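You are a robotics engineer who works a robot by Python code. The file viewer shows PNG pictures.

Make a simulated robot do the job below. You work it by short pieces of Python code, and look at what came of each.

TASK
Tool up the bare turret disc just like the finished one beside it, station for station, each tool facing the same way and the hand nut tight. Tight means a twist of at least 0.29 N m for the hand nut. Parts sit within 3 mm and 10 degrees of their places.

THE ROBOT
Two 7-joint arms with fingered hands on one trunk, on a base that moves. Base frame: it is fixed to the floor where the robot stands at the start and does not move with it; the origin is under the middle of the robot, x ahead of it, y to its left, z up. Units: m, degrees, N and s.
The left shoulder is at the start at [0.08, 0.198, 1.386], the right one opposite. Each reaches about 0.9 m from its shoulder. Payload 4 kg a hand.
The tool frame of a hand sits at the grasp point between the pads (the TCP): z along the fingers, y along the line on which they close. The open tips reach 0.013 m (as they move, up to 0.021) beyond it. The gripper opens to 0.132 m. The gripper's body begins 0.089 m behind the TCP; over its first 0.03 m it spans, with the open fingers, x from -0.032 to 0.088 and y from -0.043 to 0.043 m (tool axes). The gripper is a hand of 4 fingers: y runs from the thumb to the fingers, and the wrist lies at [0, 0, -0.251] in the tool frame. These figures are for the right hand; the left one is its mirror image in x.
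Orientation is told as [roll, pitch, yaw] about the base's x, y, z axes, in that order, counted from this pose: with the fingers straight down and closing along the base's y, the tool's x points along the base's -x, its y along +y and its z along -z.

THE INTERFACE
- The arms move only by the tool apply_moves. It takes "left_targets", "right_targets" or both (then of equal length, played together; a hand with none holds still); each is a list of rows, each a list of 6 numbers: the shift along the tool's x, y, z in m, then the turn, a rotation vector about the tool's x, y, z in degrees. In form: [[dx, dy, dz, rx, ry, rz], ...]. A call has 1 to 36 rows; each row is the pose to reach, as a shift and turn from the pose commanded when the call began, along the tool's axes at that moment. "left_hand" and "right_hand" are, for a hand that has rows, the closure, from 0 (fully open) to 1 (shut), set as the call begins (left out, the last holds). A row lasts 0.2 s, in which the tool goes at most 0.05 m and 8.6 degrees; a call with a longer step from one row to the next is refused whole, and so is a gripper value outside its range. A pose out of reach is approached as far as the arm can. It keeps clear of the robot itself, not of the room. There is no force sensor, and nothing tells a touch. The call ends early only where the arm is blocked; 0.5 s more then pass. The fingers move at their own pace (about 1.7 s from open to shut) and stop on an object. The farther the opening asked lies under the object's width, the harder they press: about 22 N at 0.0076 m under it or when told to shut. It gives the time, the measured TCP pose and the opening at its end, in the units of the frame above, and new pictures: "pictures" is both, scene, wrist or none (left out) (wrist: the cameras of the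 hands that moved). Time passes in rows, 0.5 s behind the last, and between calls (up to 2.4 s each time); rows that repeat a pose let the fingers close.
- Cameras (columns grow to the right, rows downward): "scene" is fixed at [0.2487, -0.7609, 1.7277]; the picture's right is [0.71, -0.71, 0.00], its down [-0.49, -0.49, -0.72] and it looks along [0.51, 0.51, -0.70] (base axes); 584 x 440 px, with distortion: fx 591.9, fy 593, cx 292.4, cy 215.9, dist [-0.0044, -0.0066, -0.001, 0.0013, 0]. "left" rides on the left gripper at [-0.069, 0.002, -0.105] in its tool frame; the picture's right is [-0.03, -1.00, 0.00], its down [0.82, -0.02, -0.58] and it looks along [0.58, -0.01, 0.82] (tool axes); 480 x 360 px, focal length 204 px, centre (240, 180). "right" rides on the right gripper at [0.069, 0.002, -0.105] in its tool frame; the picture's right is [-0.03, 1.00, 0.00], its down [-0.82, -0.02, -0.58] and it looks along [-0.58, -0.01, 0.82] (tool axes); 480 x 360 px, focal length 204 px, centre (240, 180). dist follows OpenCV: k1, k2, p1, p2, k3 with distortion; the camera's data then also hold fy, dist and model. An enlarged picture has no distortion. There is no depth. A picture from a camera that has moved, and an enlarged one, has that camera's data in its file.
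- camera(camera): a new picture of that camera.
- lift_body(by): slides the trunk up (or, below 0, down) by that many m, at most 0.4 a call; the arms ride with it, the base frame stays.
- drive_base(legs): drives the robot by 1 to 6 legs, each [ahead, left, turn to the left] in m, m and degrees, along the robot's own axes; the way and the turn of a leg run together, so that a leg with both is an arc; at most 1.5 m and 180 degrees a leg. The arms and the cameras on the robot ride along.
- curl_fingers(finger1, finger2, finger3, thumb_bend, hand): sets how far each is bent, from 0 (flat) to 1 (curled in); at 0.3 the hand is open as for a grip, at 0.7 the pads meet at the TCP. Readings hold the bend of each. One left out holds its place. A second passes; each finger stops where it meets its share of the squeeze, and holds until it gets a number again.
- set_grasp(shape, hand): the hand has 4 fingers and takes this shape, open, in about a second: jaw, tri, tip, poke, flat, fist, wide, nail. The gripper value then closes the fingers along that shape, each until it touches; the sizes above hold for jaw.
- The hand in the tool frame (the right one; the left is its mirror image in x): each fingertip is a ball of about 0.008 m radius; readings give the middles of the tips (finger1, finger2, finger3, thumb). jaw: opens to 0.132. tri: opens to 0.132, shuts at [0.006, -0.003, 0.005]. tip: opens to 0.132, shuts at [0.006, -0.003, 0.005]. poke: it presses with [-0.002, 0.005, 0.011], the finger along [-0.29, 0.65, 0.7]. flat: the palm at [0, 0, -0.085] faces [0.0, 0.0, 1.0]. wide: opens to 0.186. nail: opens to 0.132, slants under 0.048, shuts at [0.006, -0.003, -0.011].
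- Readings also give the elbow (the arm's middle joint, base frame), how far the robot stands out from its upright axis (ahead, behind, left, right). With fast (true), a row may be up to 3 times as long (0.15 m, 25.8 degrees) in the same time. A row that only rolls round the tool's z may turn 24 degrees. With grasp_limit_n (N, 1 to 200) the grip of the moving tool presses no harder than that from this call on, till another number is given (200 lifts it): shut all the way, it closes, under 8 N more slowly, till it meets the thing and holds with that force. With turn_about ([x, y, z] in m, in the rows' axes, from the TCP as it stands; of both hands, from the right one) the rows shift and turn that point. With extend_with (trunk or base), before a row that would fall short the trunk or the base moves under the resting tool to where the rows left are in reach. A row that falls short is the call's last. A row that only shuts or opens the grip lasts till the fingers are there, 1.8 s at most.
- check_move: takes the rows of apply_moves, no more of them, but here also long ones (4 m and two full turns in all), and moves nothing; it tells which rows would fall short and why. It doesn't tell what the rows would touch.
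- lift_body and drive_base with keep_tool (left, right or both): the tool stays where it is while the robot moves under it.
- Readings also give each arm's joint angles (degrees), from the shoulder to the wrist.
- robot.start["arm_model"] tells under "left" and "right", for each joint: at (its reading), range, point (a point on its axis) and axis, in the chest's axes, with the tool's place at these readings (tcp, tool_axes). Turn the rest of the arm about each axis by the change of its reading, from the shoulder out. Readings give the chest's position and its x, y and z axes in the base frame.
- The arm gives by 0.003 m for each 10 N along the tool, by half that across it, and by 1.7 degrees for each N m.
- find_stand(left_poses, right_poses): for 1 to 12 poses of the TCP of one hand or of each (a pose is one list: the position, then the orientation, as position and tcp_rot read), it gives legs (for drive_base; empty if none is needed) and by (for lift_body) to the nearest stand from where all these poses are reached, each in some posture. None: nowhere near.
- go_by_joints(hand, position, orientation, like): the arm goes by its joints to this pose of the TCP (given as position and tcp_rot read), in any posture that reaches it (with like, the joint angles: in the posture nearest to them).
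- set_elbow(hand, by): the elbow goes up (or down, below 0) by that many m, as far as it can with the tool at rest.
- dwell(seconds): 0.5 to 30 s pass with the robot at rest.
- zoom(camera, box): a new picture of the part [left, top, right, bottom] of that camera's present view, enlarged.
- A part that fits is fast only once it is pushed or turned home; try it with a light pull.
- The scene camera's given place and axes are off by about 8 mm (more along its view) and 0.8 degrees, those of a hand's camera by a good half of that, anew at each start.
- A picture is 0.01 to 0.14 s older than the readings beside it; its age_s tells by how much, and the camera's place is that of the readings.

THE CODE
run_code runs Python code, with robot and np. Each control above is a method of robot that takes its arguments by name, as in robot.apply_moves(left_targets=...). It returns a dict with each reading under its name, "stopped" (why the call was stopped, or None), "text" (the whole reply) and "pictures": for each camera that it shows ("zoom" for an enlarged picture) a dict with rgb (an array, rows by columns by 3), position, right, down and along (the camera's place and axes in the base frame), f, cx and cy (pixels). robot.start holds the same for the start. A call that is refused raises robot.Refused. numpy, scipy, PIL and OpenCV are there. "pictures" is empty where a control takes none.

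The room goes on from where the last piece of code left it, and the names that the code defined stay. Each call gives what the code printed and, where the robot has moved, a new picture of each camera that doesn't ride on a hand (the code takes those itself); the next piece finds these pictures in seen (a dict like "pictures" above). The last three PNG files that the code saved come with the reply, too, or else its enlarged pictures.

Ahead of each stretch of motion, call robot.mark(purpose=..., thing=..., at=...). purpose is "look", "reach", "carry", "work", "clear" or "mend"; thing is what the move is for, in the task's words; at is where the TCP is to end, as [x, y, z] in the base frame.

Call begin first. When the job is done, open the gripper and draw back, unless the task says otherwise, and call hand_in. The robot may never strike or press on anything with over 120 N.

Request:
begin()

```text
The code runs in /workdir/runs/start0.
time: 0.0
left_position: [0.457, 0.041, 0.9873]
left_tcp_rot: [0.0, 0.1, 0.1]
left_finger_gap: 0.132
left_shape: jaw
left_bend: [0.3, 0.3, 0.3, 0.3]
left_fingertips: [[-0.0176, 0.0741, 0.0047], [0.0182, 0.0745, 0.0049], [0.0181, -0.0736, 0.0044], [-0.018, -0.0745, 0.0046]]
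left_joint angles: [-22.6, -9.4, 55.8, 70.9, 108.4, 161.1, -139.1]
left_elbow: [0.1914, 0.1526, 1.1309]
right_position: [0.3578, -0.2861, 0.9868]
right_tcp_rot: [0.0, 0.0, 0.1]
right_finger_gap: 0.1317
right_shape: jaw
right_bend: [0.3, 0.3, 0.3, 0.3]
right_fingertips: [[0.0185, 0.0744, 0.0048], [-0.0185, 0.0738, 0.0056], [-0.0182, -0.0744, 0.0039], [0.018, -0.0741, 0.0054]]
right_joint angles: [17.8, -41.9, 71.6, 87.2, 109.8, 159.6, 1.9]
right_elbow: [0.0805, -0.1986, 1.1355]
trunk travel left (down, up): [-0.795, 0.045]
robot x, y, heading: [-0.002, 0.0001, -0.2]
stands out: [0.552, 0.275, 0.286, 0.37]
chest position: [0.0008, -0.0006, 1.386]
chest axes: [[1.0, 0.0, -0.0015], [0.0, 1.0, 0.0005], [0.0015, -0.0005, 1.0]]
at 0 s; pictures: scene
```

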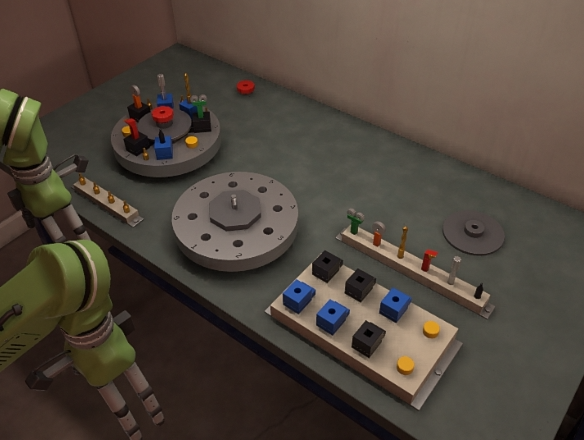

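```python
import os, json
print(os.getcwd())
s=robot.start
print({k:v for k,v in s.items() if k not in ('pictures','text')})
print({k:{a:b for a,b in v.items() if a!='rgb'} for k,v in s['pictures'].items()})
from PIL import Image
def save(p,name):
    Image.fromarray(p['rgb'] if isinstance(p,dict) else p).save(name)
Z={}
for n,b in dict(fin=[100,65,230,180],bare=[160,160,310,275],tray=[260,235,470,405]).items():
    r=robot.zoom(camera='scene',box=b)
    Z[n]=r['pictures']['zoom']; save(Z[n],n+'.png')
    print(Z[n]['rgb'].shape,{a:b for a,b in Z[n].items() if a!='rgb'})
```

```text
/workdir/runs/start0
{'stopped': None, 'time': 0.0, 'left_position': [0.457, 0.041, 0.9873], 'left_tcp_rot': [0.0, 0.1, 0.1], 'left_finger_gap': 0.132, 'left_shape': 'jaw', 'left_bend': [0.3, 0.3, 0.3, 0.3], 'left_fingertips': [[-0.0176, 0.0741, 0.0047], [0.0182, 0.0745, 0.0049], [0.0181, -0.0736, 0.0044], [-0.018, -0.0745, 0.0046]], 'left_joint angles': [-22.6, -9.4, 55.8, 70.9, 108.4, 161.1, -139.1], 'left_elbow': [0.1914, 0.1526, 1.1309], 'right_position': [0.3578, -0.2861, 0.9868], 'right_tcp_rot': [0.0, 0.0, 0.1], 'right_finger_gap': 0.1317, 'right_shape': 'jaw', 'right_bend': [0.3, 0.3, 0.3, 0.3], 'right_fingertips': [[0.0185, 0.0744, 0.0048], [-0.0185, 0.0738, 0.0056], [-0.0182, -0.0744, 0.0039], [0.018, -0.0741, 0.0054]], 'right_joint angles': [17.8, -41.9, 71.6, 87.2, 109.8, 159.6, 1.9], 'right_elbow': [0.0805, -0.1986, 1.1355], 'trunk travel left (down, up)': [-0.795, 0.045], 'robot x, y, heading': [-0.002, 0.0001, -0.2], 'stands out': [0.552, 0.275, 0.286, 0.37], 'chest position': [0.0008, -0.0006, 1.386], 'chest axes': [[1.0, 0.0, -0.0015], [0.0, 1.0, 0.0005], [0.0015, -0.0005, 1.0]], 'arm_model': {'left': {'at': [-22.56, -9.36, 55.85, 70.88, 108.39, 161.11, -139.05], 'range': [[-107.0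, 107.0], [-66.0, 124.0], [-26.0, 95.0], [2.0, 147.0], [-164.0, 164.0], [-164.0, 164.0], [-172.0, 172.0]], 'point': [[0.0778, 0.1983, 0.1002], [0.078, 0.1983, 0.0001], [0.053, 0.2086, -0.1656], [0.1885, 0.1524, -0.2549], [0.2839, 0.1128, -0.2418], [0.4539, 0.0421, -0.1462], [0.454, 0.0421, -0.2162]], 'axis': [[-0.0015, 0.0005, 1.0], [-0.3836, -0.9235, -0.0001], [-0.3836, -0.9235, -0.0001], [-0.3836, -0.9235, -0.0001], [-0.8195, 0.3404, -0.4611], [-0.655, 0.5678, 0.4986], [-0.002, 0.0006, 1.0]], 'slides': [False, False, False, False, False, False, False], 'tcp': [0.4544, 0.042, -0.3975], 'tool_axes': [[-1.0, 0.0, -0.002], [0.0, 1.0, -0.0006], [0.002, -0.0006, -1.0]]}, 'right': {'at': [17.85, -41.87, 71.61, 87.22, 109.77, 159.63, 1.92], 'range': [[-107.0, 107.0], [-66.0, 124.0], [-26.0, 95.0], [2.0, 147.0], [-164.0, 164.0], [-164.0, 164.0], [-172.0, 172.0]], 'point': [[0.0778, -0.1968, 0.1004], [0.078, -0.1968, 0.0004], [-0.0285, -0.1625, -0.1249], [0.0807, -0.1977, -0.2527], [0.1791, -0.2294, -0.2403], [0.355, -0.286, -0.146], [0.3552, -0.2861, -0.216]], 'axis': [[0.0015, -0.0005, -1.0], [-0.3065, -0.9519, 0.0001], [-0.3065, -0.9519, 0.0001], [-0.3065, -0.9519, 0.0001], [0.8478, -0.2729, 0.4547], [0.8665, 0.0286, -0.4984], [0.0021, -0.0006, -1.0]], 'slides': [False, False, False, False, False, False, False], 'tcp': [0.3555, -0.2862, -0.3974], 'tool_axes': [[-1.0, 0.0001, -0.0021], [0.0001, 1.0, -0.0006], [0.0021, -0.0006, -1.0]]}}}
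{'scene': {'position': array([ 0.2487, -0.7609,  1.7277]), 'right': array([ 0.7072, -0.707 ,  0.    ]), 'down': array([-0.494 , -0.4942, -0.7153]), 'along': array([ 0.5057,  0.5059, -0.6988]), 'f': 591.9, 'cx': 292.4, 'cy': 215.9, 'fy': 593.0, 'dist': array([-0.0044, -0.0066, -0.001 ,  0.0013,  0.    ]), 'model': 'radial', 'age_s': 0.082}, 'right': {'position': array([ 0.2892, -0.2844,  1.0914]), 'right': array([2.510e-02, 9.997e-01, 5.000e-04]), 'down': array([ 0.8167, -0.0208,  0.5767]), 'along': array([ 0.5765, -0.014 , -0.817 ]), 'f': 203.5, 'cx': 240.0, 'cy': 180.0, 'age_s': 0.082}, 'left': {'position': array([0.527 , 0.0422, 1.0913]), 'right': array([ 0.0251, -0.9997, -0.0013]), 'down': array([-0.8155, -0.0212,  0.5784]), 'along': array([-0.5783, -0.0135, -0.8158]), 'f': 203.5, 'cx': 240.0, 'cy': 180.0, 'age_s': 0.08}}
(443, 584, 3) {'position': array([ 0.2487, -0.7609,  1.7277]), 'right': array([ 0.7072, -0.707 ,  0.    ]), 'down': array([-0.494 , -0.4942, -0.7153]), 'along': array([ 0.5057,  0.5059, -0.6988]), 'f': 2281.0, 'cx': 783.6, 'cy': 580.8, 'age_s': 0.082}
(443, 584, 3) {'position': array([ 0.2487, -0.7609,  1.7277]), 'right': array([ 0.7072, -0.707 ,  0.    ]), 'down': array([-0.494 , -0.4942, -0.7153]), 'along': array([ 0.5057,  0.5059, -0.6988]), 'f': 2281.0, 'cx': 513.5, 'cy': 215.0, 'age_s': 0.082}
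(443, 584, 3) {'position': array([ 0.2487, -0.7609,  1.7277]), 'right': array([ 0.7072, -0.707 ,  0.    ]), 'down': array([-0.494 , -0.4942, -0.7153]), 'along': array([ 0.5057,  0.5059, -0.6988]), 'f': 1541.9, 'cx': 103.0, 'cy': -49.8, 'age_s': 0.082}
at 0 s; pictures: fin.png, bare.png, tray.png
```

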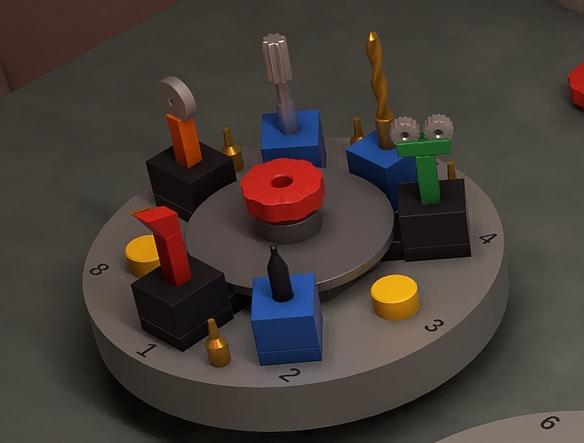

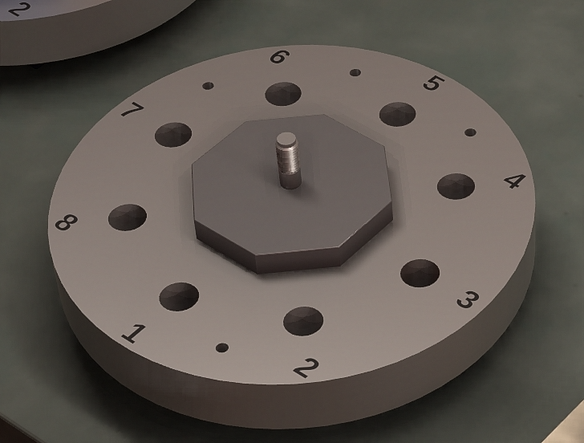

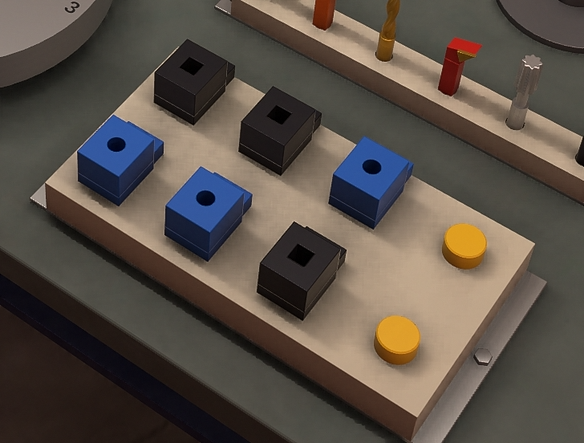

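```python
for n,b in dict(tools1=[335,195,425,275],tools2=[410,235,500,320],noz=[65,160,155,230]).items():
    r=robot.zoom(camera='scene',box=b)
    Z[n]=r['pictures']['zoom']; save(Z[n],n+'.png')
```

```text
at 0 s; pictures: tools1.png, tools2.png, noz.png
```

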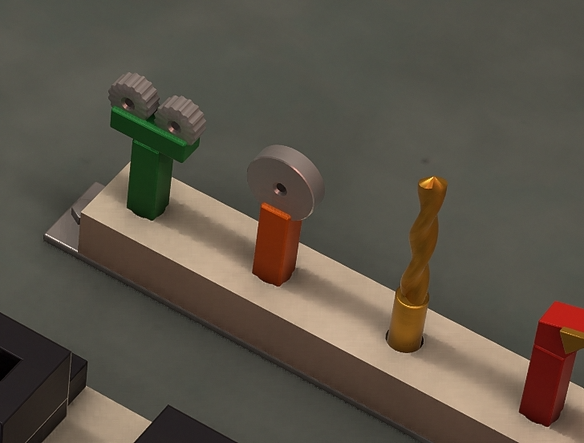

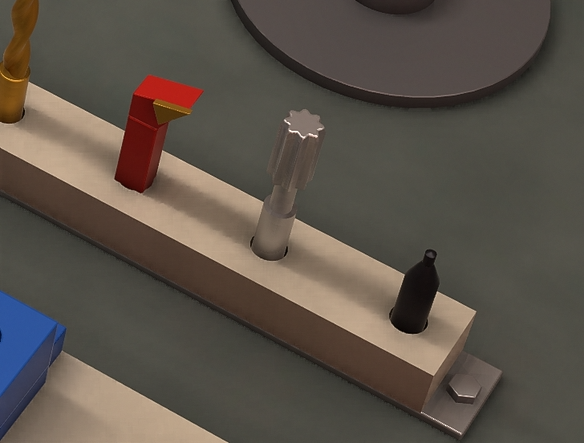

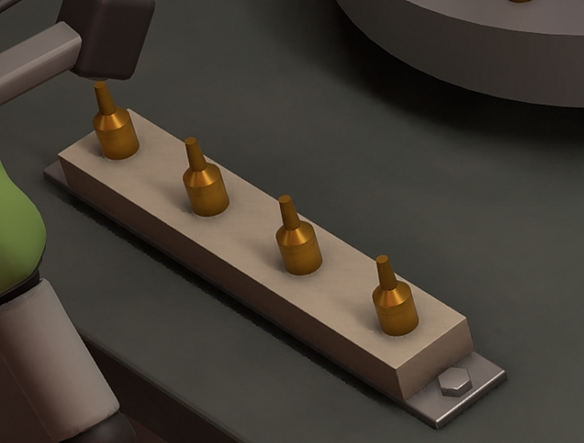

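```python
for n,b in dict(disc=[430,200,520,267],nut=[215,62,280,112]).items():
    r=robot.zoom(camera='scene',box=b)
    Z[n]=r['pictures']['zoom']; save(Z[n],n+'.png')
save(np.hstack([s['pictures']['left']['rgb'],s['pictures']['right']['rgb']]),'hands.png')
```

```text
at 0 s; pictures: disc.png, nut.png, hands.png
```

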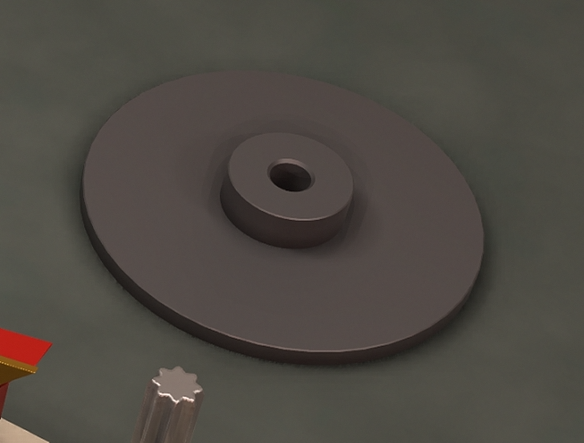

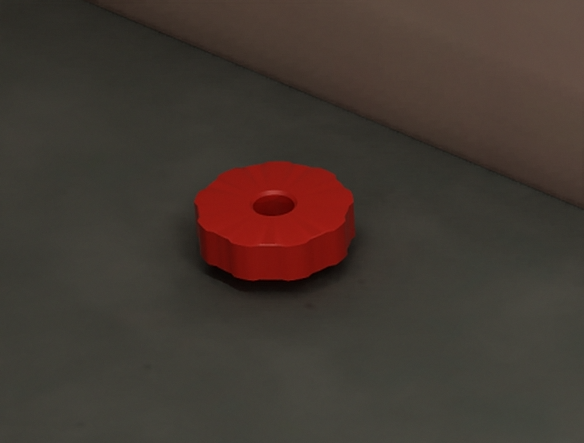

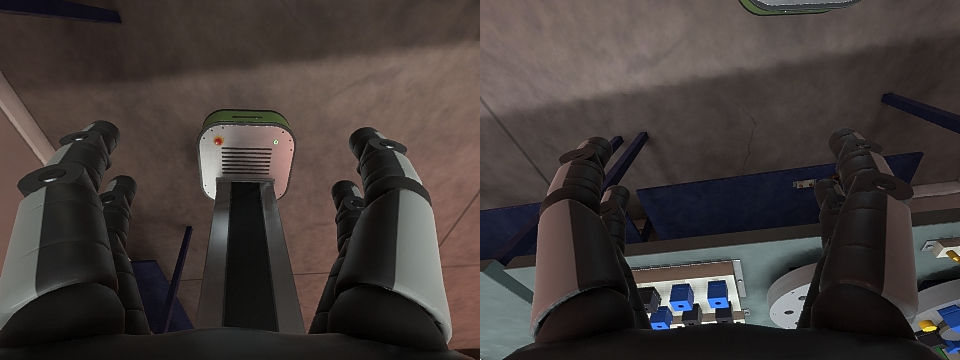

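```python
for n,b in dict(r0a=[150,245,280,342],r0b=[270,240,400,337],r0c=[380,225,480,350]).items():
    r=robot.zoom(camera='right',box=b)
    Z[n]=r['pictures']['zoom']; save(Z[n],n+'.png')
    print(Z[n]['rgb'].shape,{a:b for a,b in Z[n].items() if a!='rgb'})
```

```text
(360, 480, 3) {'position': array([ 0.2892, -0.2844,  1.0914]), 'right': array([2.510e-02, 9.997e-01, 5.000e-04]), 'down': array([ 0.8167, -0.0208,  0.5767]), 'along': array([ 0.5765, -0.014 , -0.817 ]), 'f': 751.4, 'cx': 332.3, 'cy': -239.1, 'age_s': 0.082}
(360, 480, 3) {'position': array([ 0.2892, -0.2844,  1.0914]), 'right': array([2.510e-02, 9.997e-01, 5.000e-04]), 'down': array([ 0.8167, -0.0208,  0.5767]), 'along': array([ 0.5765, -0.014 , -0.817 ]), 'f': 751.4, 'cx': -110.8, 'cy': -220.6, 'age_s': 0.082}
(360, 480, 3) {'position': array([ 0.2892, -0.2844,  1.0914]), 'right': array([2.510e-02, 9.997e-01, 5.000e-04]), 'down': array([ 0.8167, -0.0208,  0.5767]), 'along': array([ 0.5765, -0.014 , -0.817 ]), 'f': 586.1, 'cx': -211.2, 'cy': -129.6, 'age_s': 0.082}
at 0 s; pictures: r0a.png, r0b.png, r0c.png
```

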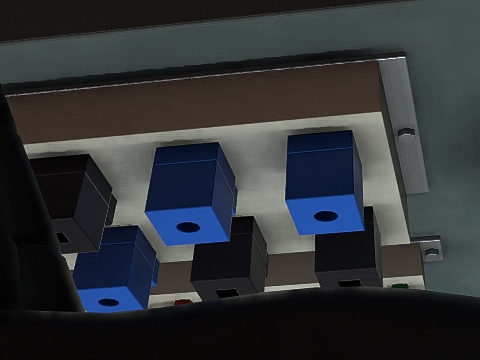

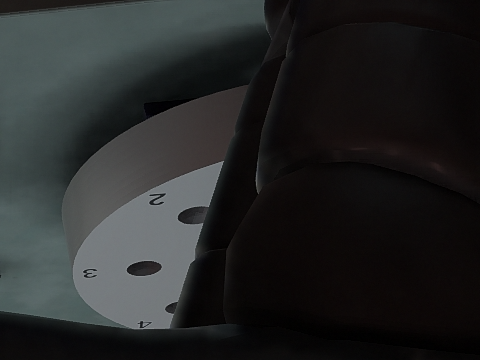

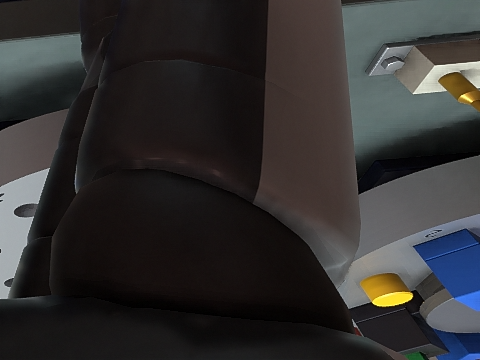

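```python
for n,b in dict(f1=[108,105,188,165],f2=[115,68,195,128],f3=[160,85,240,150]).items():
    r=robot.zoom(camera='scene',box=b)
    Z[n]=r['pictures']['zoom']; 
    save(np.array(Image.fromarray(Z[n]['rgb']).resize((1168,886),Image.LANCZOS)),n+'.png')
    print(Z[n]['rgb'].shape,{a:b for a,b in Z[n].items() if a in('f','cx','cy')})
```

```text
(443, 584, 3) {'f': 4308.1, 'cx': 1344.5, 'cy': 809.2}
(443, 584, 3) {'f': 4308.1, 'cx': 1293.2, 'cy': 1078.2}
(443, 584, 3) {'f': 4037.9, 'cx': 922.8, 'cy': 891.7}
at 0 s; pictures: f1.png, f2.png, f3.png
```

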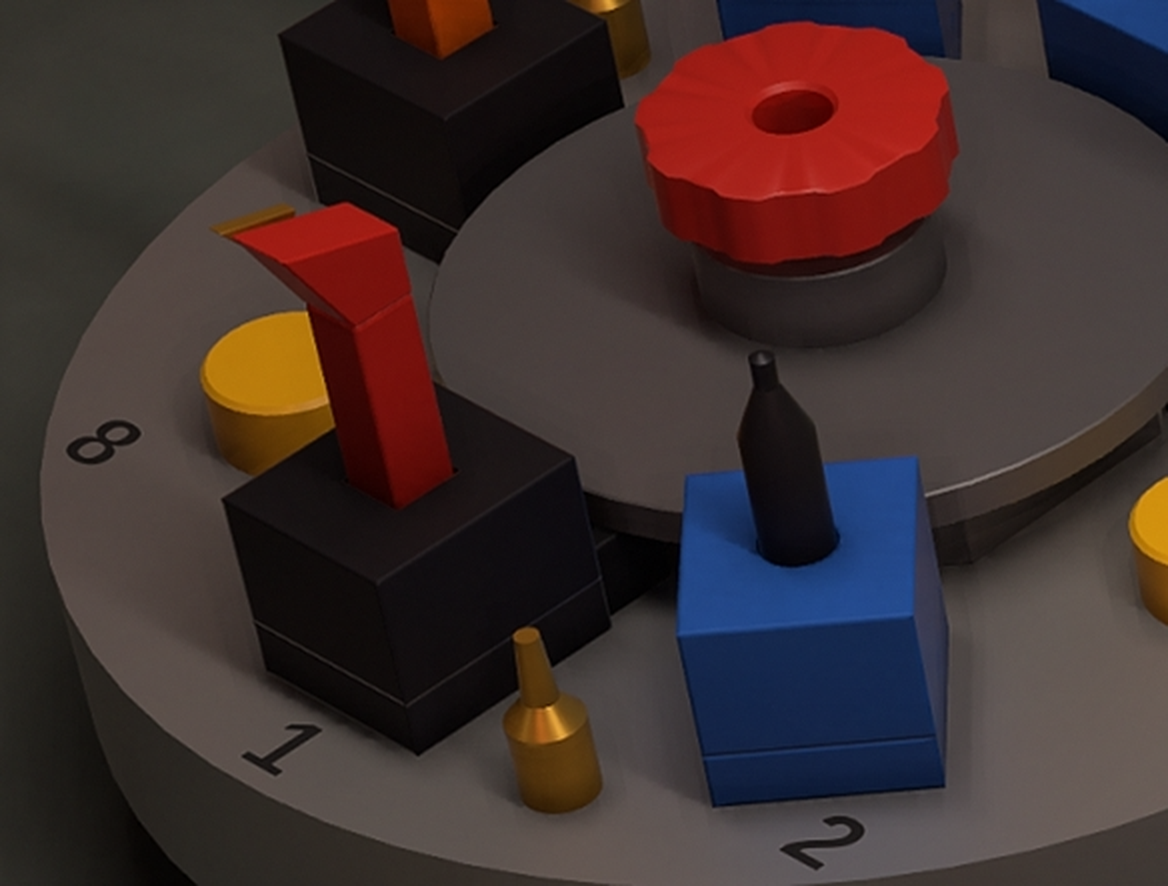

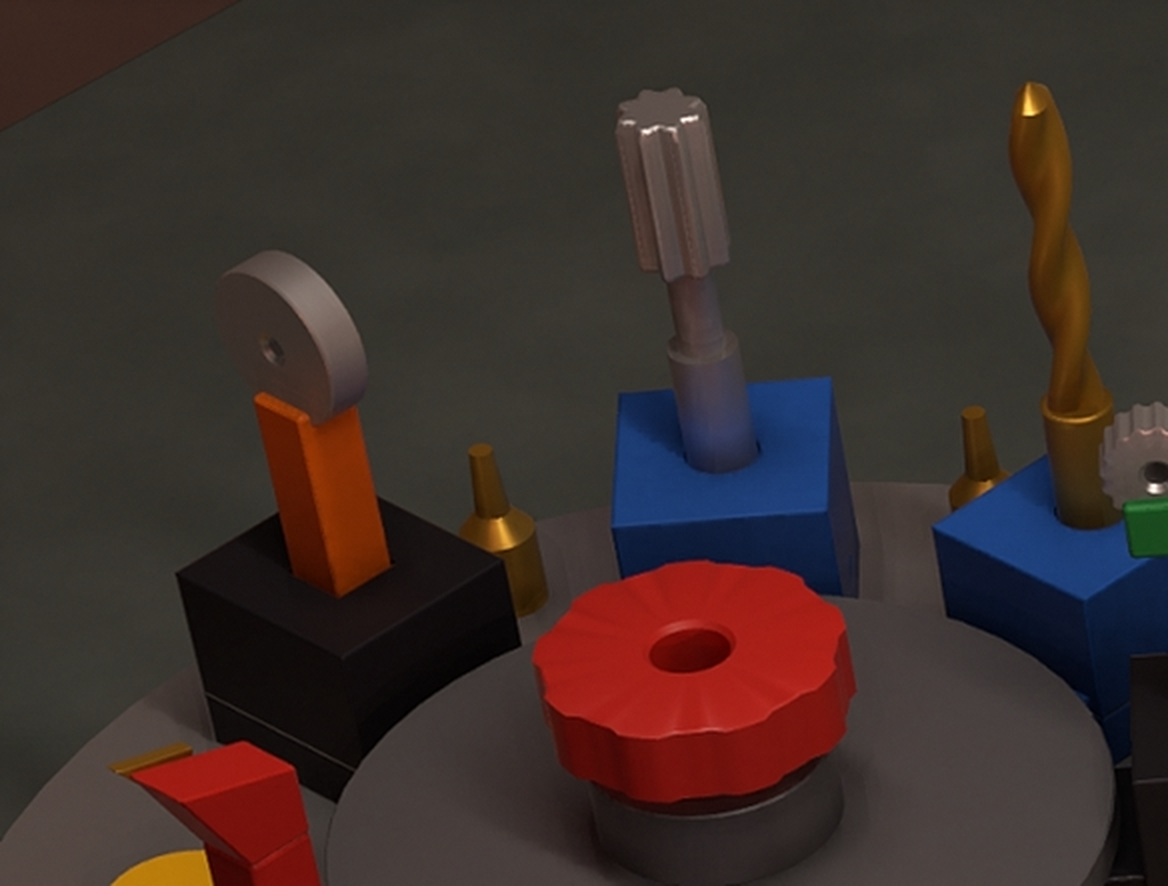

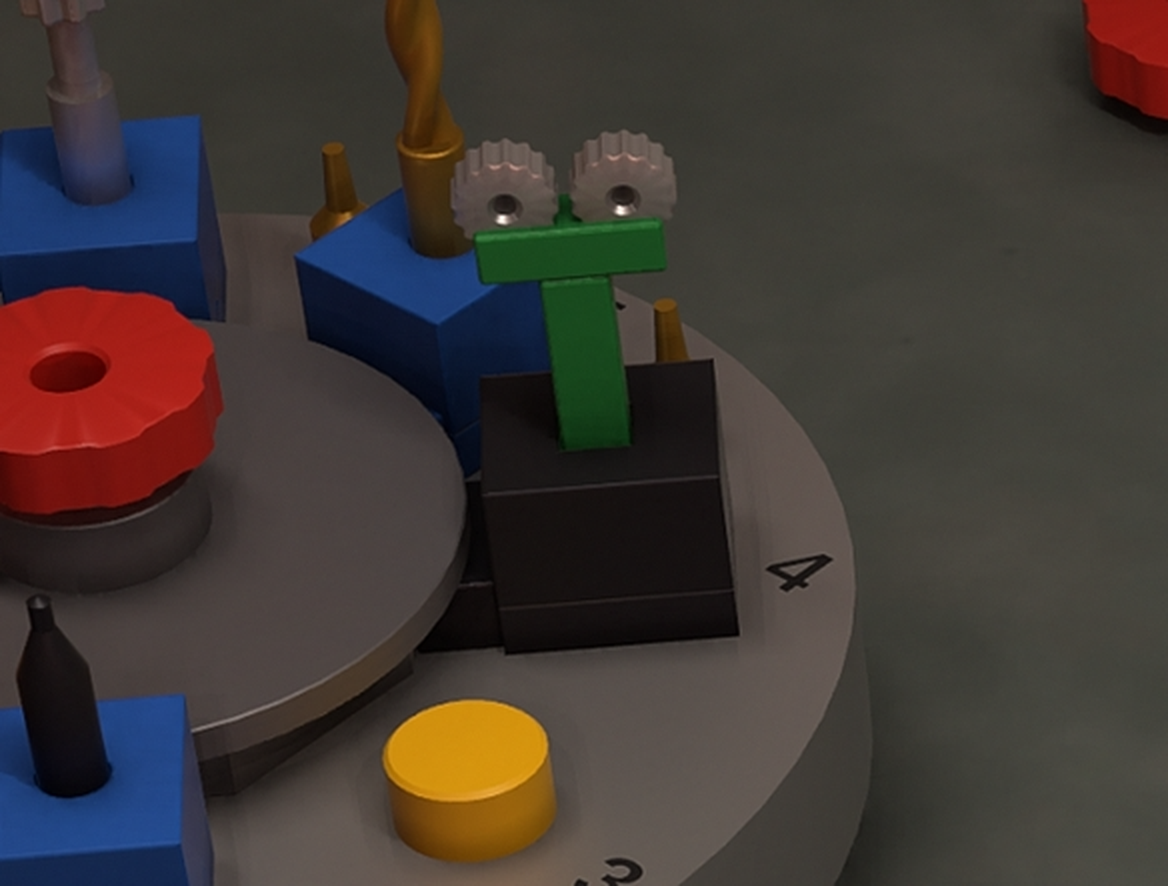

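```python
def ray(p,u,v):
    d=np.array(p['along'])+(u-p['cx'])/p['f']*np.array(p['right'])+(v-p['cy'])/p.get('fy',p['f'])*np.array(p['down'])
    return np.array(p['position'],float),d/np.linalg.norm(d)
def tri(*obs):
    A=np.zeros((3,3));b=np.zeros(3);R=[ray(*o) for o in obs]
    for o,d in R:
        M=np.eye(3)-np.outer(d,d);A+=M;b+=M@o
    x=np.linalg.solve(A,b)
    return x.round(4),[round(float(np.linalg.norm(np.cross(x-o,d))),4) for o,d in R]
def onz(p,u,v,z):
    o,d=ray(p,u,v);return o+d*(z-o[2])/d[2]
def proj(p,X):
    X=np.array(X,float)-np.array(p['position']);z=X@np.array(p['along'])
    return np.stack([p['cx']+p['f']*(X@np.array(p['right']))/z,p['cy']+p.get('fy',p['f'])*(X@np.array(p['down']))/z],-1)
print(tri((Z['tray'],116.5,144.5),(Z['r0a'],325.5,216)))
print(tri((Z['tray'],205,198),(Z['r0a'],188.5,227)))
print(tri((Z['tray'],371.5,167),(Z['r0a'],107.5,302)))
print('hole3',tri((Z['bare'],420,273),(Z['r0b'],144,268.5)))
print('hole2',tri((Z['bare'],303,321),(Z['r0b'],196,215)))
print('tray corner',tri((Z['tray'],46,183),(Z['r0a'],381,112)))
print('plate corner',tri((Z['tray'],29,199),(Z['r0a'],405,57)))
print('plug3',tri((Z['fin'],394,291),(Z['r0c'],392,298)))
print('nozzle plate',tri((Z['noz'],455,379),(Z['r0c'],394,65)))
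```

```text
(array([ 0.721 , -0.3004,  0.9013]), [0.0021, 0.0021])
(array([ 0.7292, -0.3746,  0.9029]), [0.0014, 0.0014])
(array([ 0.8256, -0.4373,  0.9044]), [0.001, 0.001])
hole3 (array([ 0.7919, -0.1469,  0.8906]), [0.0034, 0.0034])
hole2 (array([ 0.7276, -0.1292,  0.8899]), [0.0035, 0.0035])
tray corner (array([ 0.6831, -0.2693,  0.865 ]), [0.0023, 0.0023])
plate corner (array([ 0.6804, -0.2535,  0.8337]), [0.002, 0.002])
plug3 (array([0.8562, 0.1826, 0.9021]), [0.0055, 0.0055])
nozzle plate (array([0.6464, 0.1214, 0.835 ]), [0.006, 0.006])
at 0 s; pictures: none, as the robot has not moved
```

```python
np.set_printoptions(precision=4,suppress=True,linewidth=160)
S=s['pictures']['scene']
zd=0.887
holes={1:(179,296.5),2:(303,321),3:(420,273),4:(456,186),5:(397.5,114),6:(283,94),7:(173,134.5),8:(127.5,217.5)}
H={k:onz(Z['bare'],*v,zd) for k,v in holes.items()}
c=np.mean(list(H.values()),0);print('centre',c)
for k,v in H.items(): print(k,v,np.linalg.norm(v-c).round(4),np.degrees(np.arctan2(*(v-c)[1::-1])).round(1))
for v in [(222,348),(470,132.5),(355,72.5),(208,86)]:
    v=onz(Z['bare'],*v,zd);print('n',v,np.linalg.norm(v-c).round(4),np.degrees(np.arctan2(*(v-c)[1::-1])).round(1))
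print('hole dia',np.linalg.norm(onz(Z['bare'],283,321,zd)-onz(Z['bare'],323,321,zd)), 'small',np.linalg.norm(onz(Z['bare'],215.5,348,zd)-onz(Z['bare'],228.5,348,zd)))
print('rim',np.linalg.norm(onz(Z['bare'],48,228,zd)-c),np.linalg.norm(onz(Z['bare'],535,200,zd)-c))
print('tray')
for n,v in dict(b1=(116.5,144.5),b2=(205,198),b3=(371.5,167),k1=(190,66),k2=(280,114),k3=(300,255)).items(): print(n,onz(Z['tray'],*v,0.902))
for n,v in dict(p1=(465,242),p2=(397,336)).items(): print(n,onz(Z['tray'],*v,0.877))
print('b1 corners',[onz(Z['tray'],*v,0.902) for v in [(77.5,149),(113,115),(154,138),(119,175)]])
print('tools');
for n,v in dict(g=(149,208),o=(274,275),d=(405,341)).items(): print(n,onz(Z['tools1'],*v,0.862))
for n,v in dict(r=(135,181),re=(270,247),c=(408,320)).items(): print(n,onz(Z['tools2'],*v,0.862))
print('noz',[onz(Z['noz'],*v,0.85) for v in [(121,148),(210,204),(302,263),(399,323)]])
print('disc',onz(Z['disc'],291,175,0.855),onz(Z['disc'],84,180,0.836),onz(Z['disc'],483,240,0.836))
print('nut',onz(Z['nut'],274,203,0.855),onz(Z['nut'],195,205,0.855),onz(Z['nut'],354,203,0.855))
print('table',[onz(S,*v,0.83) for v in [(177,43),(584,208),(110,243),(470,438),(52,117),(584,300),(540,438)]])
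print('fin',onz(Z['fin'],283,182,0.95))
```

```text
centre [ 0.7814 -0.0622  0.887 ]
1 [ 0.6948 -0.0739  0.887 ] 0.0874 -172.3
2 [ 0.7281 -0.1314  0.887 ] 0.0873 -127.6
3 [ 0.7929 -0.1485  0.887 ] 0.087 -82.4
4 [ 0.851  -0.1149  0.887 ] 0.0873 -37.1
5 [ 0.8682 -0.0505  0.887 ] 0.0876 7.7
6 [0.8344 0.0069 0.887 ] 0.0871 52.5
7 [0.7699 0.024  0.887 ] 0.087 97.6
8 [ 0.7119 -0.0098  0.887 ] 0.087 143.0
n [ 0.6875 -0.1167  0.887 ] 0.1085 -149.9
n [ 0.886  -0.0897  0.887 ] 0.1081 -14.7
n [ 0.8752 -0.0079  0.887 ] 0.1084 30.1
n [0.8092 0.0417 0.887 ] 0.1076 75.0
hole dia 0.020138931597654505 small 0.006470315659491047
rim 0.12848431187198062 0.128582317375849
tray
b1 [ 0.7193 -0.3031  0.902 ]
b2 [ 0.7287 -0.3756  0.902 ]
b3 [ 0.8265 -0.4373  0.902 ]
k1 [ 0.8067 -0.2903  0.902 ]
k2 [ 0.8182 -0.3642  0.902 ]
k3 [ 0.7385 -0.4485  0.902 ]
p1 [ 0.8384 -0.5096  0.877 ]
p2 [ 0.7497 -0.5211  0.877 ]
b1 corners [array([ 0.6979, -0.2871,  0.902 ]), array([ 0.736 , -0.2832,  0.902 ]), array([ 0.7414, -0.3172,  0.902 ]), array([ 0.7021, -0.3224,  0.902 ])]
tools
g [ 0.9298 -0.2574  0.862 ]
o [ 0.9361 -0.3111  0.862 ]
d [ 0.944  -0.3639  0.862 ]
r [ 0.9503 -0.4178  0.862 ]
re [ 0.9591 -0.4706  0.862 ]
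c [ 0.9657 -0.5238  0.862 ]
noz [array([0.6241, 0.2816, 0.85  ]), array([0.6305, 0.2333, 0.85  ]), array([0.6365, 0.1844, 0.85  ]), array([0.6433, 0.1356, 0.85  ])]
disc [ 1.1255 -0.4183  0.855 ] [ 1.0949 -0.3644  0.836 ] [ 1.1629 -0.4706  0.836 ]
nut [1.1501 0.322  0.855 ] [1.1322 0.3383 0.855 ] [1.1675 0.3046 0.855 ]
table [array([1.186 , 0.6817, 0.83  ]), array([ 1.3696, -0.5471,  0.83  ]), array([0.5742, 0.0996, 0.83  ]), array([ 0.7435, -0.66  ,  0.83  ]), array([0.7148, 0.5953, 0.83  ]), array([ 1.1282, -0.6627,  0.83  ]), array([ 0.8212, -0.7376,  0.83  ])]
fin [0.8409 0.2523 0.95  ]
at 0 s; pictures: none, as the robot has not moved
```

```python
import time,cv2,pickle
def mosaic(cam,box,mag,step=None):
    # virtual undistorted picture of the box at magnification mag
    base=robot.camera(camera=cam)['pictures'][cam]
    Hh,Ww=base['rgb'].shape[:2]
    f=base['f']*mag; cx=(base['cx']-box[0])*mag; cy=(base['cy']-box[1])*mag
    W=int((box[2]-box[0])*mag);Ht=int((box[3]-box[1])*mag)
    out=np.zeros((Ht,W,3),np.float32);wt=np.zeros((Ht,W),np.float32)
    tw,th=Ww/mag,Hh/mag
    nx=max(1,int(np.ceil((box[2]-box[0]-tw*0.1)/(tw*0.9))));ny=max(1,int(np.ceil((box[3]-box[1]-th*0.1)/(th*0.9))))
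    for x0 in (np.linspace(box[0],box[2]-tw,nx) if nx>1 else [box[0]]):
        for y0 in (np.linspace(box[1],box[3]-th,ny) if ny>1 else [box[1]]):
            b=[int(round(x0)),int(round(y0)),int(round(x0+tw)),int(round(y0+th))]
            b=[max(b[0],0),max(b[1],0),min(b[2],Ww),min(b[3],Hh)]
            p=robot.zoom(camera=cam,box=b)['pictures']['zoom']
            k=f/p['f'];M=np.array([[k,0,cx-k*p['cx']],[0,k,cy-k*p['cy']]])
            h,w=p['rgb'].shape[:2]
            m=np.minimum.outer(np.minimum(np.arange(h),np.arange(h)[::-1]),np.minimum(np.arange(w),np.arange(w)[::-1])).astype(np.float32)+0.01
            im=cv2.warpAffine(p['rgb'].astype(np.float32),M,(W,Ht),flags=cv2.INTER_CUBIC,borderMode=cv2.BORDER_REPLICATE);mm=cv2.warpAffine(m,M,(W,Ht))
            out+=im*mm[...,None];wt+=mm
    o={k:v for k,v in p.items() if k in('position','right','down','along')}
    o.update(rgb=np.clip(out/np.maximum(wt,1e-6)[...,None],0,255).astype(np.uint8),f=f,cx=cx,cy=cy)
    return o
t=time.time()
M0=mosaic('scene',[55,60,515,415],6)
print(time.time()-t,M0['rgb'].shape)
pickle.dump((M0,Z),open('m0.pkl','wb'))
def crop(p,box,k=1,gam=1):
    x0,y0,x1,y1=[int(v) for v in box]
    Mx=np.array([[k,0,-k*x0],[0,k,-k*y0]],float)
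    im=cv2.warpAffine(p['rgb'],Mx,(int((x1-x0)*k),int((y1-y0)*k)),flags=cv2.INTER_CUBIC)
    if gam!=1: im=(255*(im/255.)**gam).astype(np.uint8)
    o=dict(p);o.update(rgb=im,f=p['f']*k,cx=(p['cx']-x0)*k,cy=(p['cy']-y0)*k);return o
def cropw(p,X,w,h=None,k=1,gam=1):
    u,v=proj(p,X);h=h or w
    return crop(p,[u-w/2,v-h/2,u+w/2,v+h/2],k,gam)
A=cropw(M0,[0.77,-0.33,0.89],700,560,1.6,0.6);save(A,'a.png')
B=cropw(M0,[0.943,-0.35,0.89],700,560,1.6,0.7);save(B,'b.png')
save(np.rot90(crop(s['pictures']['right'],[0,0,480,360],2,0.6)['rgb'],2).copy(),'c.png')
R=[[0.7193,-0.3031,0.89,0,0,-82],[0.8265,-0.4373,0.89,0,0,97],[0.8384,-0.5096,0.87,0,0,8],[0.9657,-0.5238,0.89,0,0,8],[0.868,-0.05,1.05,0,0,97],[0.695,-0.074,0.92,0,0,-82],[0.77,0.024,1.05,0,0,8],[0.93,-0.257,1.0,0,0,8]]
print(robot.find_stand(right_poses=R)['text'])
print(robot.find_stand(right_poses=R+[[1.1255,-0.418,0.85,0,0,8]],left_poses=[[1.15,0.322,0.85,0,0,180],[0.63,0.23,0.86,0,0,180],[0.78,-0.062,0.95,0,0,180],[0.886,-0.09,0.9,0,0,180]])['text'])
```

```text
79.0177891254425 (2130, 2760, 3)
legs: [[0.375, -0.075, 0.0], [0.0, 0.0, 30.0]]
by: 0.0
legs: None
by: None
at 0 s; pictures: scene, a.png, b.png, c.png
```

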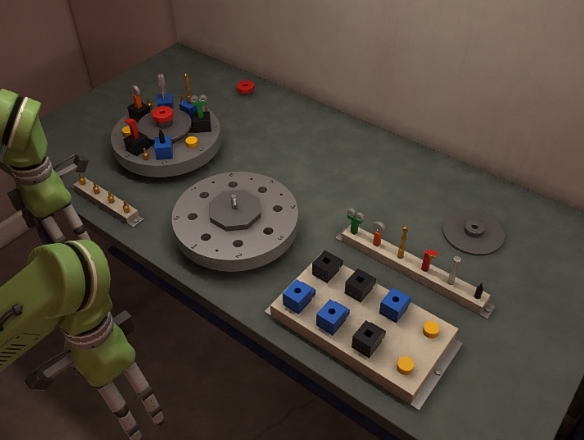

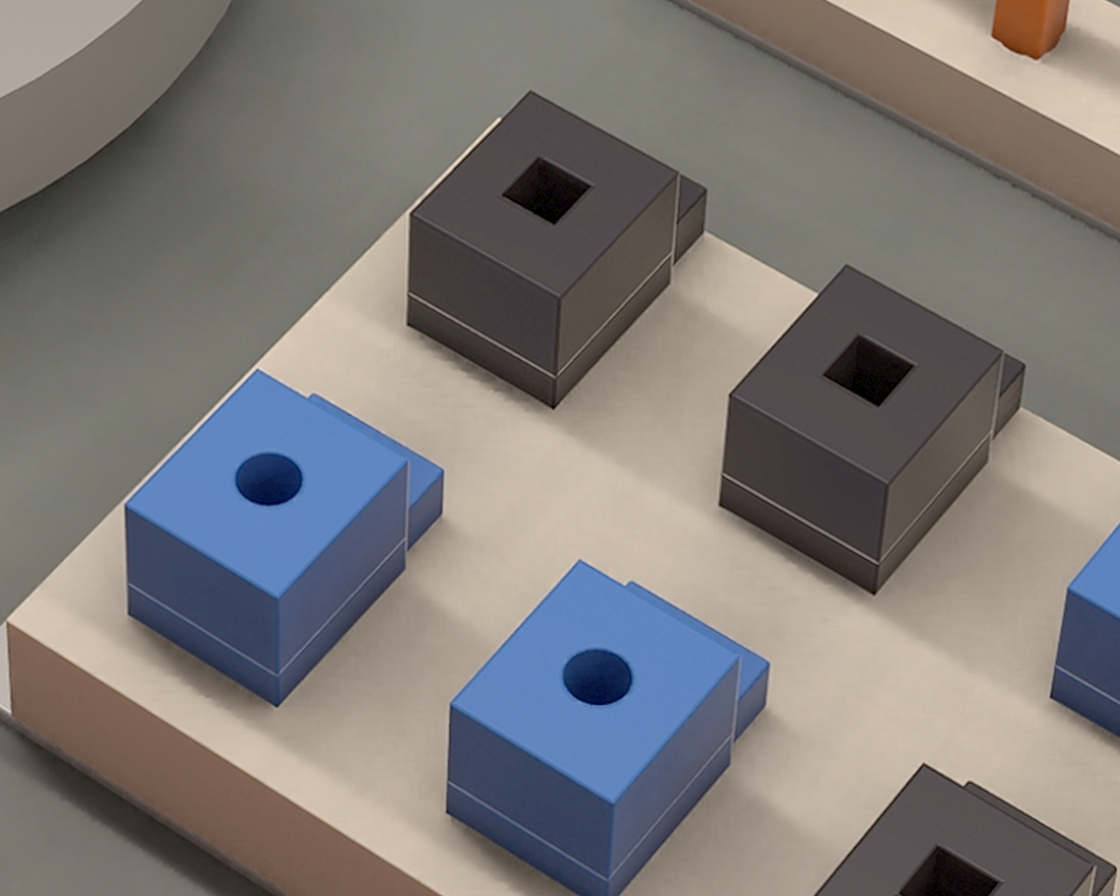

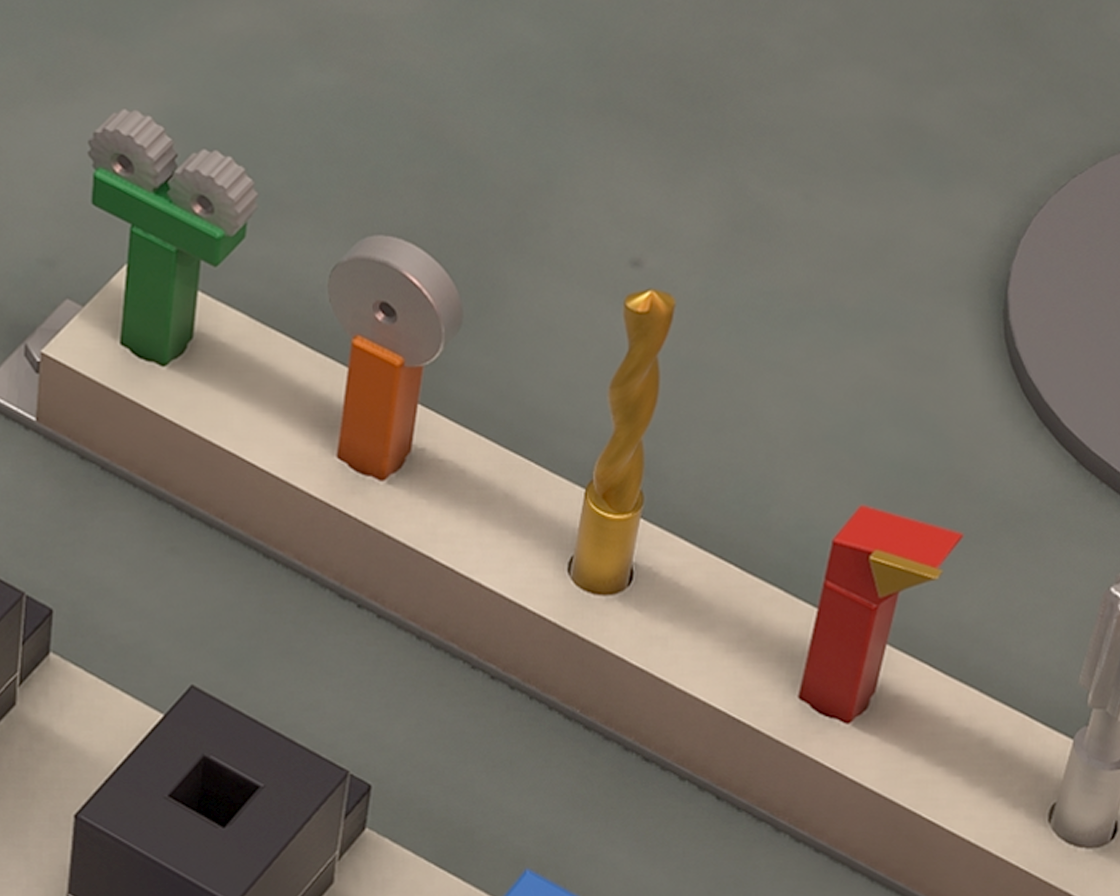

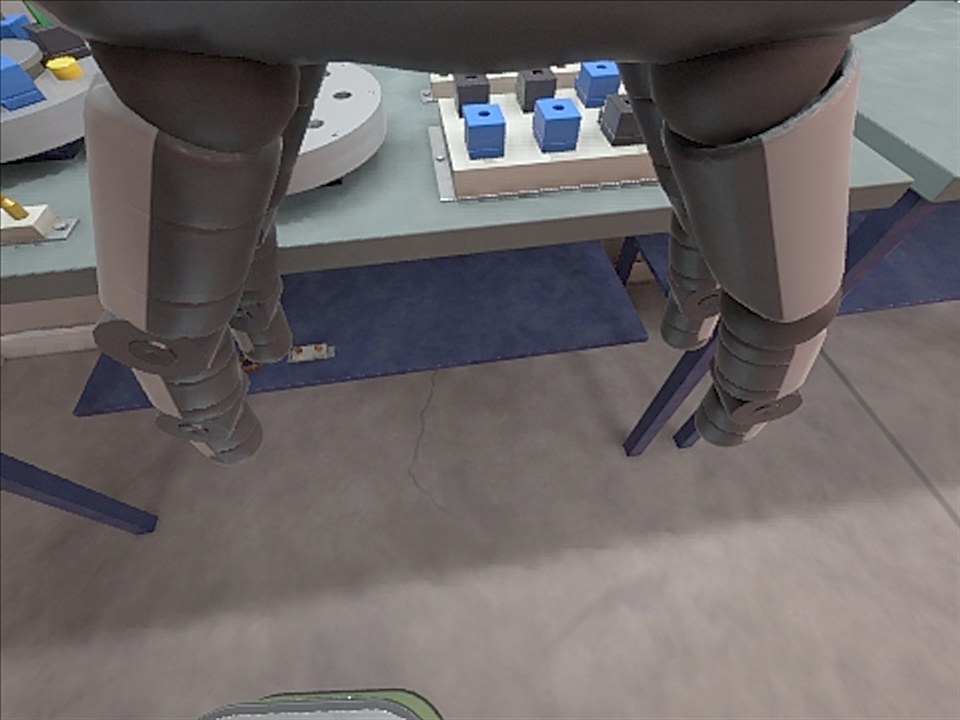

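```python
R0=s['pictures']['right'];L0=s['pictures']['left']
print('legs',onz(R0,405,95,0),onz(R0,164,132.5,0))
for z in (0.1,0.2,0.3,0.4): print('shelf',z,onz(R0,442.5,152.5,z),onz(R0,156,190,z))
print('table edge',onz(R0,480,222,0.83),onz(R0,25,270,0.83))
for z in (0.05,0.15,0.3): print('base front',z,onz(R0,310,14,z),onz(L0,245,110,z),onz(L0,245,124,z))
print(s['text'][:200])
save(crop(L0,[150,90,340,340],3.5,0.7),'a.png')
A=cropw(M0,[0.66,-0.2,0.8],1400,1000,0.8,0.5);save(A,'b.png')
```

```text
legs [0.5531 0.5467 0.    ] [ 0.7209 -0.723   0.    ]
shelf 0.1 [0.8336 0.8058 0.1   ] [ 1.0511 -0.8219  0.1   ]
shelf 0.2 [0.7786 0.6959 0.2   ] [ 0.9743 -0.7677  0.2   ]
shelf 0.3 [0.7237 0.5859 0.3   ] [ 0.8974 -0.7134  0.3   ]
shelf 0.4 [0.6688 0.4759 0.4   ] [ 0.8206 -0.6592  0.4   ]
table edge [0.5796 0.1507 0.83  ] [ 0.7127 -0.786   0.83  ]
base front 0.05 [ 0.2236 -0.0038  0.05  ] [0.2221 0.0106 0.05  ] [0.1497 0.0078 0.05  ]
base front 0.15 [ 0.2299 -0.0307  0.15  ] [0.2514 0.0137 0.15  ] [0.1859 0.0111 0.15  ]
base front 0.3 [ 0.2394 -0.0712  0.3   ] [0.2953 0.0182 0.3   ] [0.2403 0.016  0.3   ]
time: 0.0
left_position: [0.457, 0.041, 0.9873]
left_tcp_rot: [0.0, 0.1, 0.1]
left_finger_gap: 0.132
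left_shape: jaw
left_bend: [0.3, 0.3, 0.3, 0.3]
left_fingertips: [[-0.0176, 0.0741, 0.0047], [0.018
at 0 s; pictures: a.png, b.png
```

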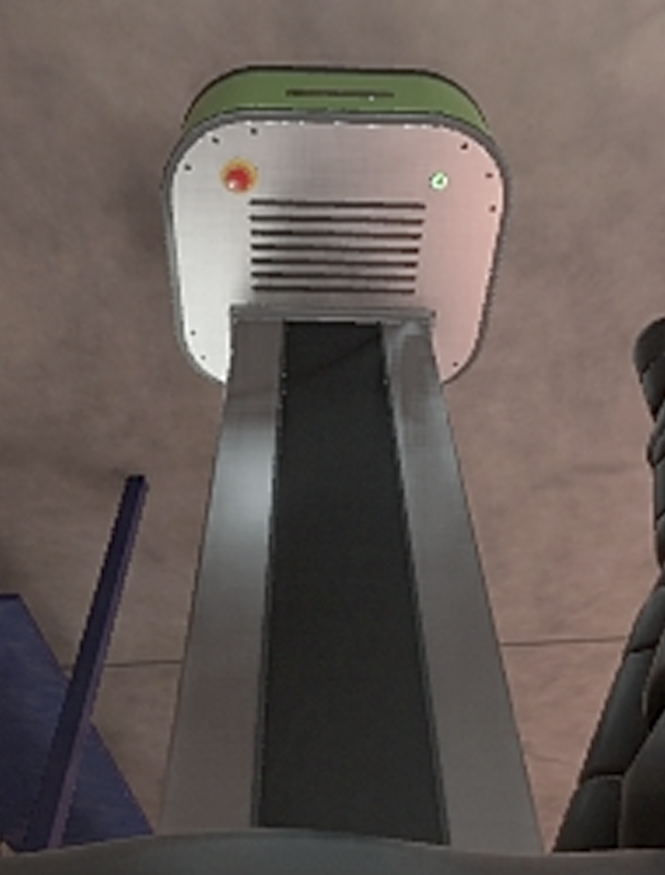

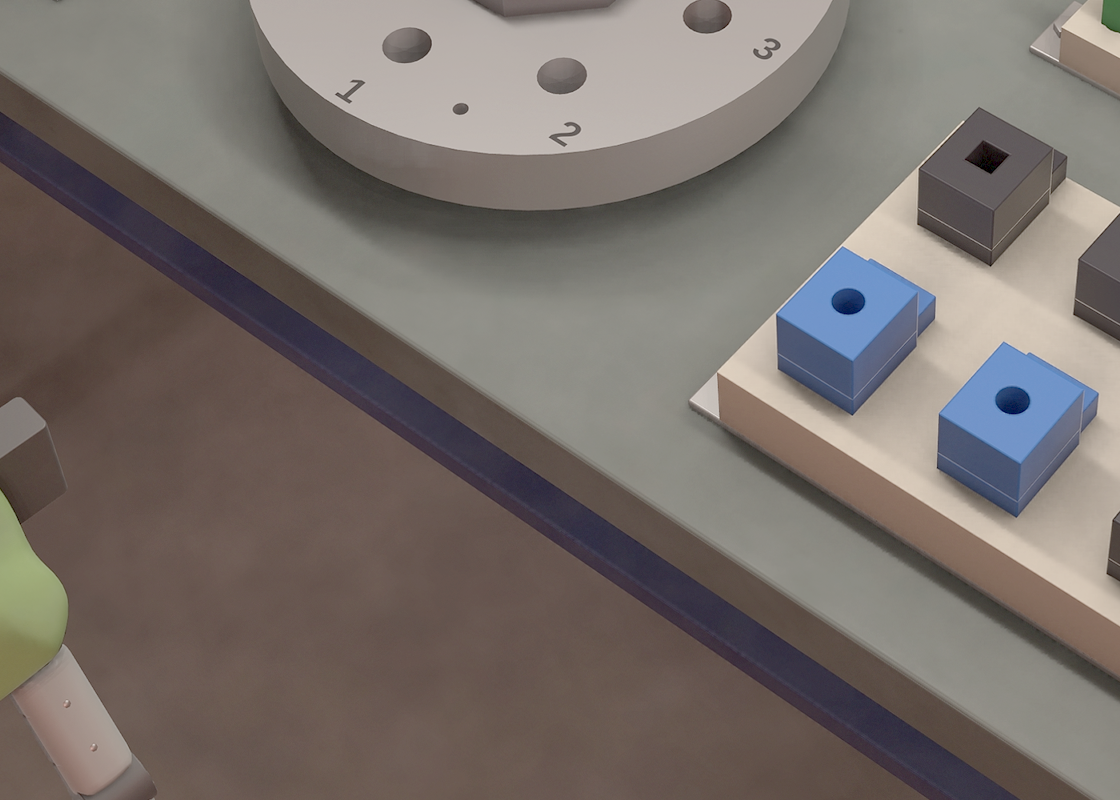

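```python
from scipy.spatial.transform import Rotation as Rot
from scipy.optimize import least_squares
AM=s['arm_model']
R00=np.diag([-1.,1,-1])
def rpy2R(rpy): return Rot.from_euler('xyz',rpy,degrees=True).as_matrix()@R00
def R2rpy(R): return Rot.from_matrix(R@R00.T).as_euler('xyz',degrees=True)
def fk(h,q,pts=False):
    m=AM[h];R=np.eye(3);t=np.zeros(3);P=[]
    for i in range(7):
        a=np.array(m['axis'][i]);a=a/np.linalg.norm(a);p=np.array(m['point'][i])
        P.append(R@p+t)
        Ri=Rot.from_rotvec(a*np.radians(q[i]-m['at'][i])).as_matrix()
        t=R@(p-Ri@p)+t;R=R@Ri
    X=R@np.array(m['tcp'])+t;Rt=R@np.array(m['tool_axes']).T
    return (X,Rt,P) if pts else (X,Rt)
def ik(h,pos,R,stand,q0=None):
    bx,by,bh,bz=stand
    Rb=Rot.from_euler('z',bh,degrees=True).as_matrix()
    p=Rb.T@(np.array(pos)-[bx,by,bz]);Rr=Rb.T@R
    rg=np.array(AM[h]['range']);q0=np.array(AM[h]['at'] if q0 is None else q0,float)
    q0=np.clip(q0,rg[:,0]+1.1,rg[:,1]-1.1)
    def f(q):
        X,Rt=fk(h,q);return np.r_[(X-p)*1000,np.degrees(Rot.from_matrix(Rt@Rr.T).as_rotvec())*3,(q-q0)*0.003]
    r=least_squares(f,q0,bounds=(rg[:,0]+1,rg[:,1]-1),max_nfev=60)
    return r.x,np.linalg.norm(r.fun[:6])
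for st in [(0.45,-0.1,7.6,1.386),(0.48,-0.12,0,1.386),(0.48,-0.12,7.6,1.30)]:
    print(st)
    for h,n,p,y in [('right','b1',[0.7193,-0.3031,0.89],0),('right','disc',[1.1255,-0.418,0.85],0),('right','c',[0.966,-0.524,0.88],0),('right','s7',[0.77,0.024,1.04],0),('right','s1',[0.695,-0.074,1.0],0),('right','s5',[0.868,-0.05,1.04],0),
        ('left','n1',[0.624,0.28,0.86],0),('left','n4',[0.643,0.136,0.86],0),('left','n4h',[0.643,0.136,0.95],0),('left','h12',[0.6875,-0.117,0.9],0),('left','h45',[0.886,-0.09,0.9],0),('left','nut',[1.15,0.322,0.85],0),('left','ctr',[0.78,-0.06,0.95],0)]:
        q,e=ik(h,p,rpy2R([0,0,y]),st);print('  ',h,n,q.round(0),round(e,1))
```

```text
(0.45, -0.1, 7.6, 1.386)
   right b1 [ 14. -56.  43. 113. 136. 126.  39.] 0.0
   right disc [ 21.  64. -12.  19. 156.  83.  53.] 3.6
   right c [ 38.   9.  35.  54. 138. 121.  18.] 0.0
   right s7 [-47. -26.  85.  58. 107. 163.  72.] 0.0
   right s1 [-49. -51.  74.  95. 107. 163.  73.] 0.0
   right s5 [-29. -21.  82.  56. 107. 163.  53.] 0.0
   left n1 [  42.  -65.   72.   81.  144.  106. -171.] 12.9
   left n4 [   4.  -53.   31.  118.  140.  118. -142.] 0.0
   left n4h [   4.  -56.   40.  128.  121.  146. -160.] 0.0
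   left h12 [-58. -26.  36. 101. 123. 144. -97.] 0.0
   left h45 [ -35.    1.   35.   70.  130.  134. -113.] 0.0
   left nut [  11.   65.  -12.   19.  162.   67. -127.] 58.7
   left ctr [ -39.  -24.   49.   91.  110.  159. -129.] 0.0
(0.48, -0.12, 0, 1.386)
   right b1 [ -5. -56.  42. 115. 136. 126.  51.] 0.0
   right disc [ 10.  54.  -2.  24. 153.  90.  53.] 0.0
   right c [ 27.   4.  38.  58. 137. 123.  20.] 0.0
   right s7 [-58. -18.  80.  55. 107. 163.  75.] 0.0
   right s1 [-61. -46.  75.  89. 107. 163.  77.] 0.0
   right s5 [-41. -15.  78.  55. 107. 163.  57.] 0.0
   left n1 [  57.  -65.   66.   86.  140.  101. -171.] 39.6
   left n4 [  34.  -59.   26.  124.  143.  112. -161.] 0.0
   left n4h [  32.  -65.   36.  135.  130.  134. -171.] 3.3
   left h12 [-57. -35.  33. 112. 124. 143. -90.] 0.0
   left h45 [ -27.  -13.   39.   83.  126.  140. -117.] 0.0
   left nut [  22.   64.  -12.   19.  159.   74. -133.] 33.2
   left ctr [ -32.  -36.   49.  104.  109.  160. -129.] 0.0
(0.48, -0.12, 7.6, 1.3)
   right b1 [  7. -60.  44. 131. 114. 154.  25.] 0.0
   right disc [ 19.  31.  24.  43. 138. 122.  36.] 0.0
   right c [ 37.  -2.  52.  62. 121. 146.   1.] 0.0
   right s7 [-53. -31.  94.  64. 107. 163.  77.] 35.2
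   right s1 [-57. -65.  94.  95. 107. 163.  81.] 21.0
   right s5 [-34. -29.  94.  63. 107. 163.  59.] 34.3
   left n1 [  40.  -65.   60.  108.  131.  118. -171.] 49.3
   left n4 [  16.  -62.   39.  131.  127.  138. -166.] 0.0
   left n4h [   6.  -65.   42.  145.  109.  156. -171.] 23.8
   left h12 [ -60.  -47.   67.   97.  107.  163. -111.] 0.0
   left h45 [ -34.  -12.   56.   73.  107.  162. -136.] 0.0
   left nut [  13.   72.  -12.   19.  155.   86. -136.] 26.2
   left ctr [ -38.  -52.   92.   78.  107.  163. -133.] 0.0
at 0 s; pictures: none, as the robot has not moved
```

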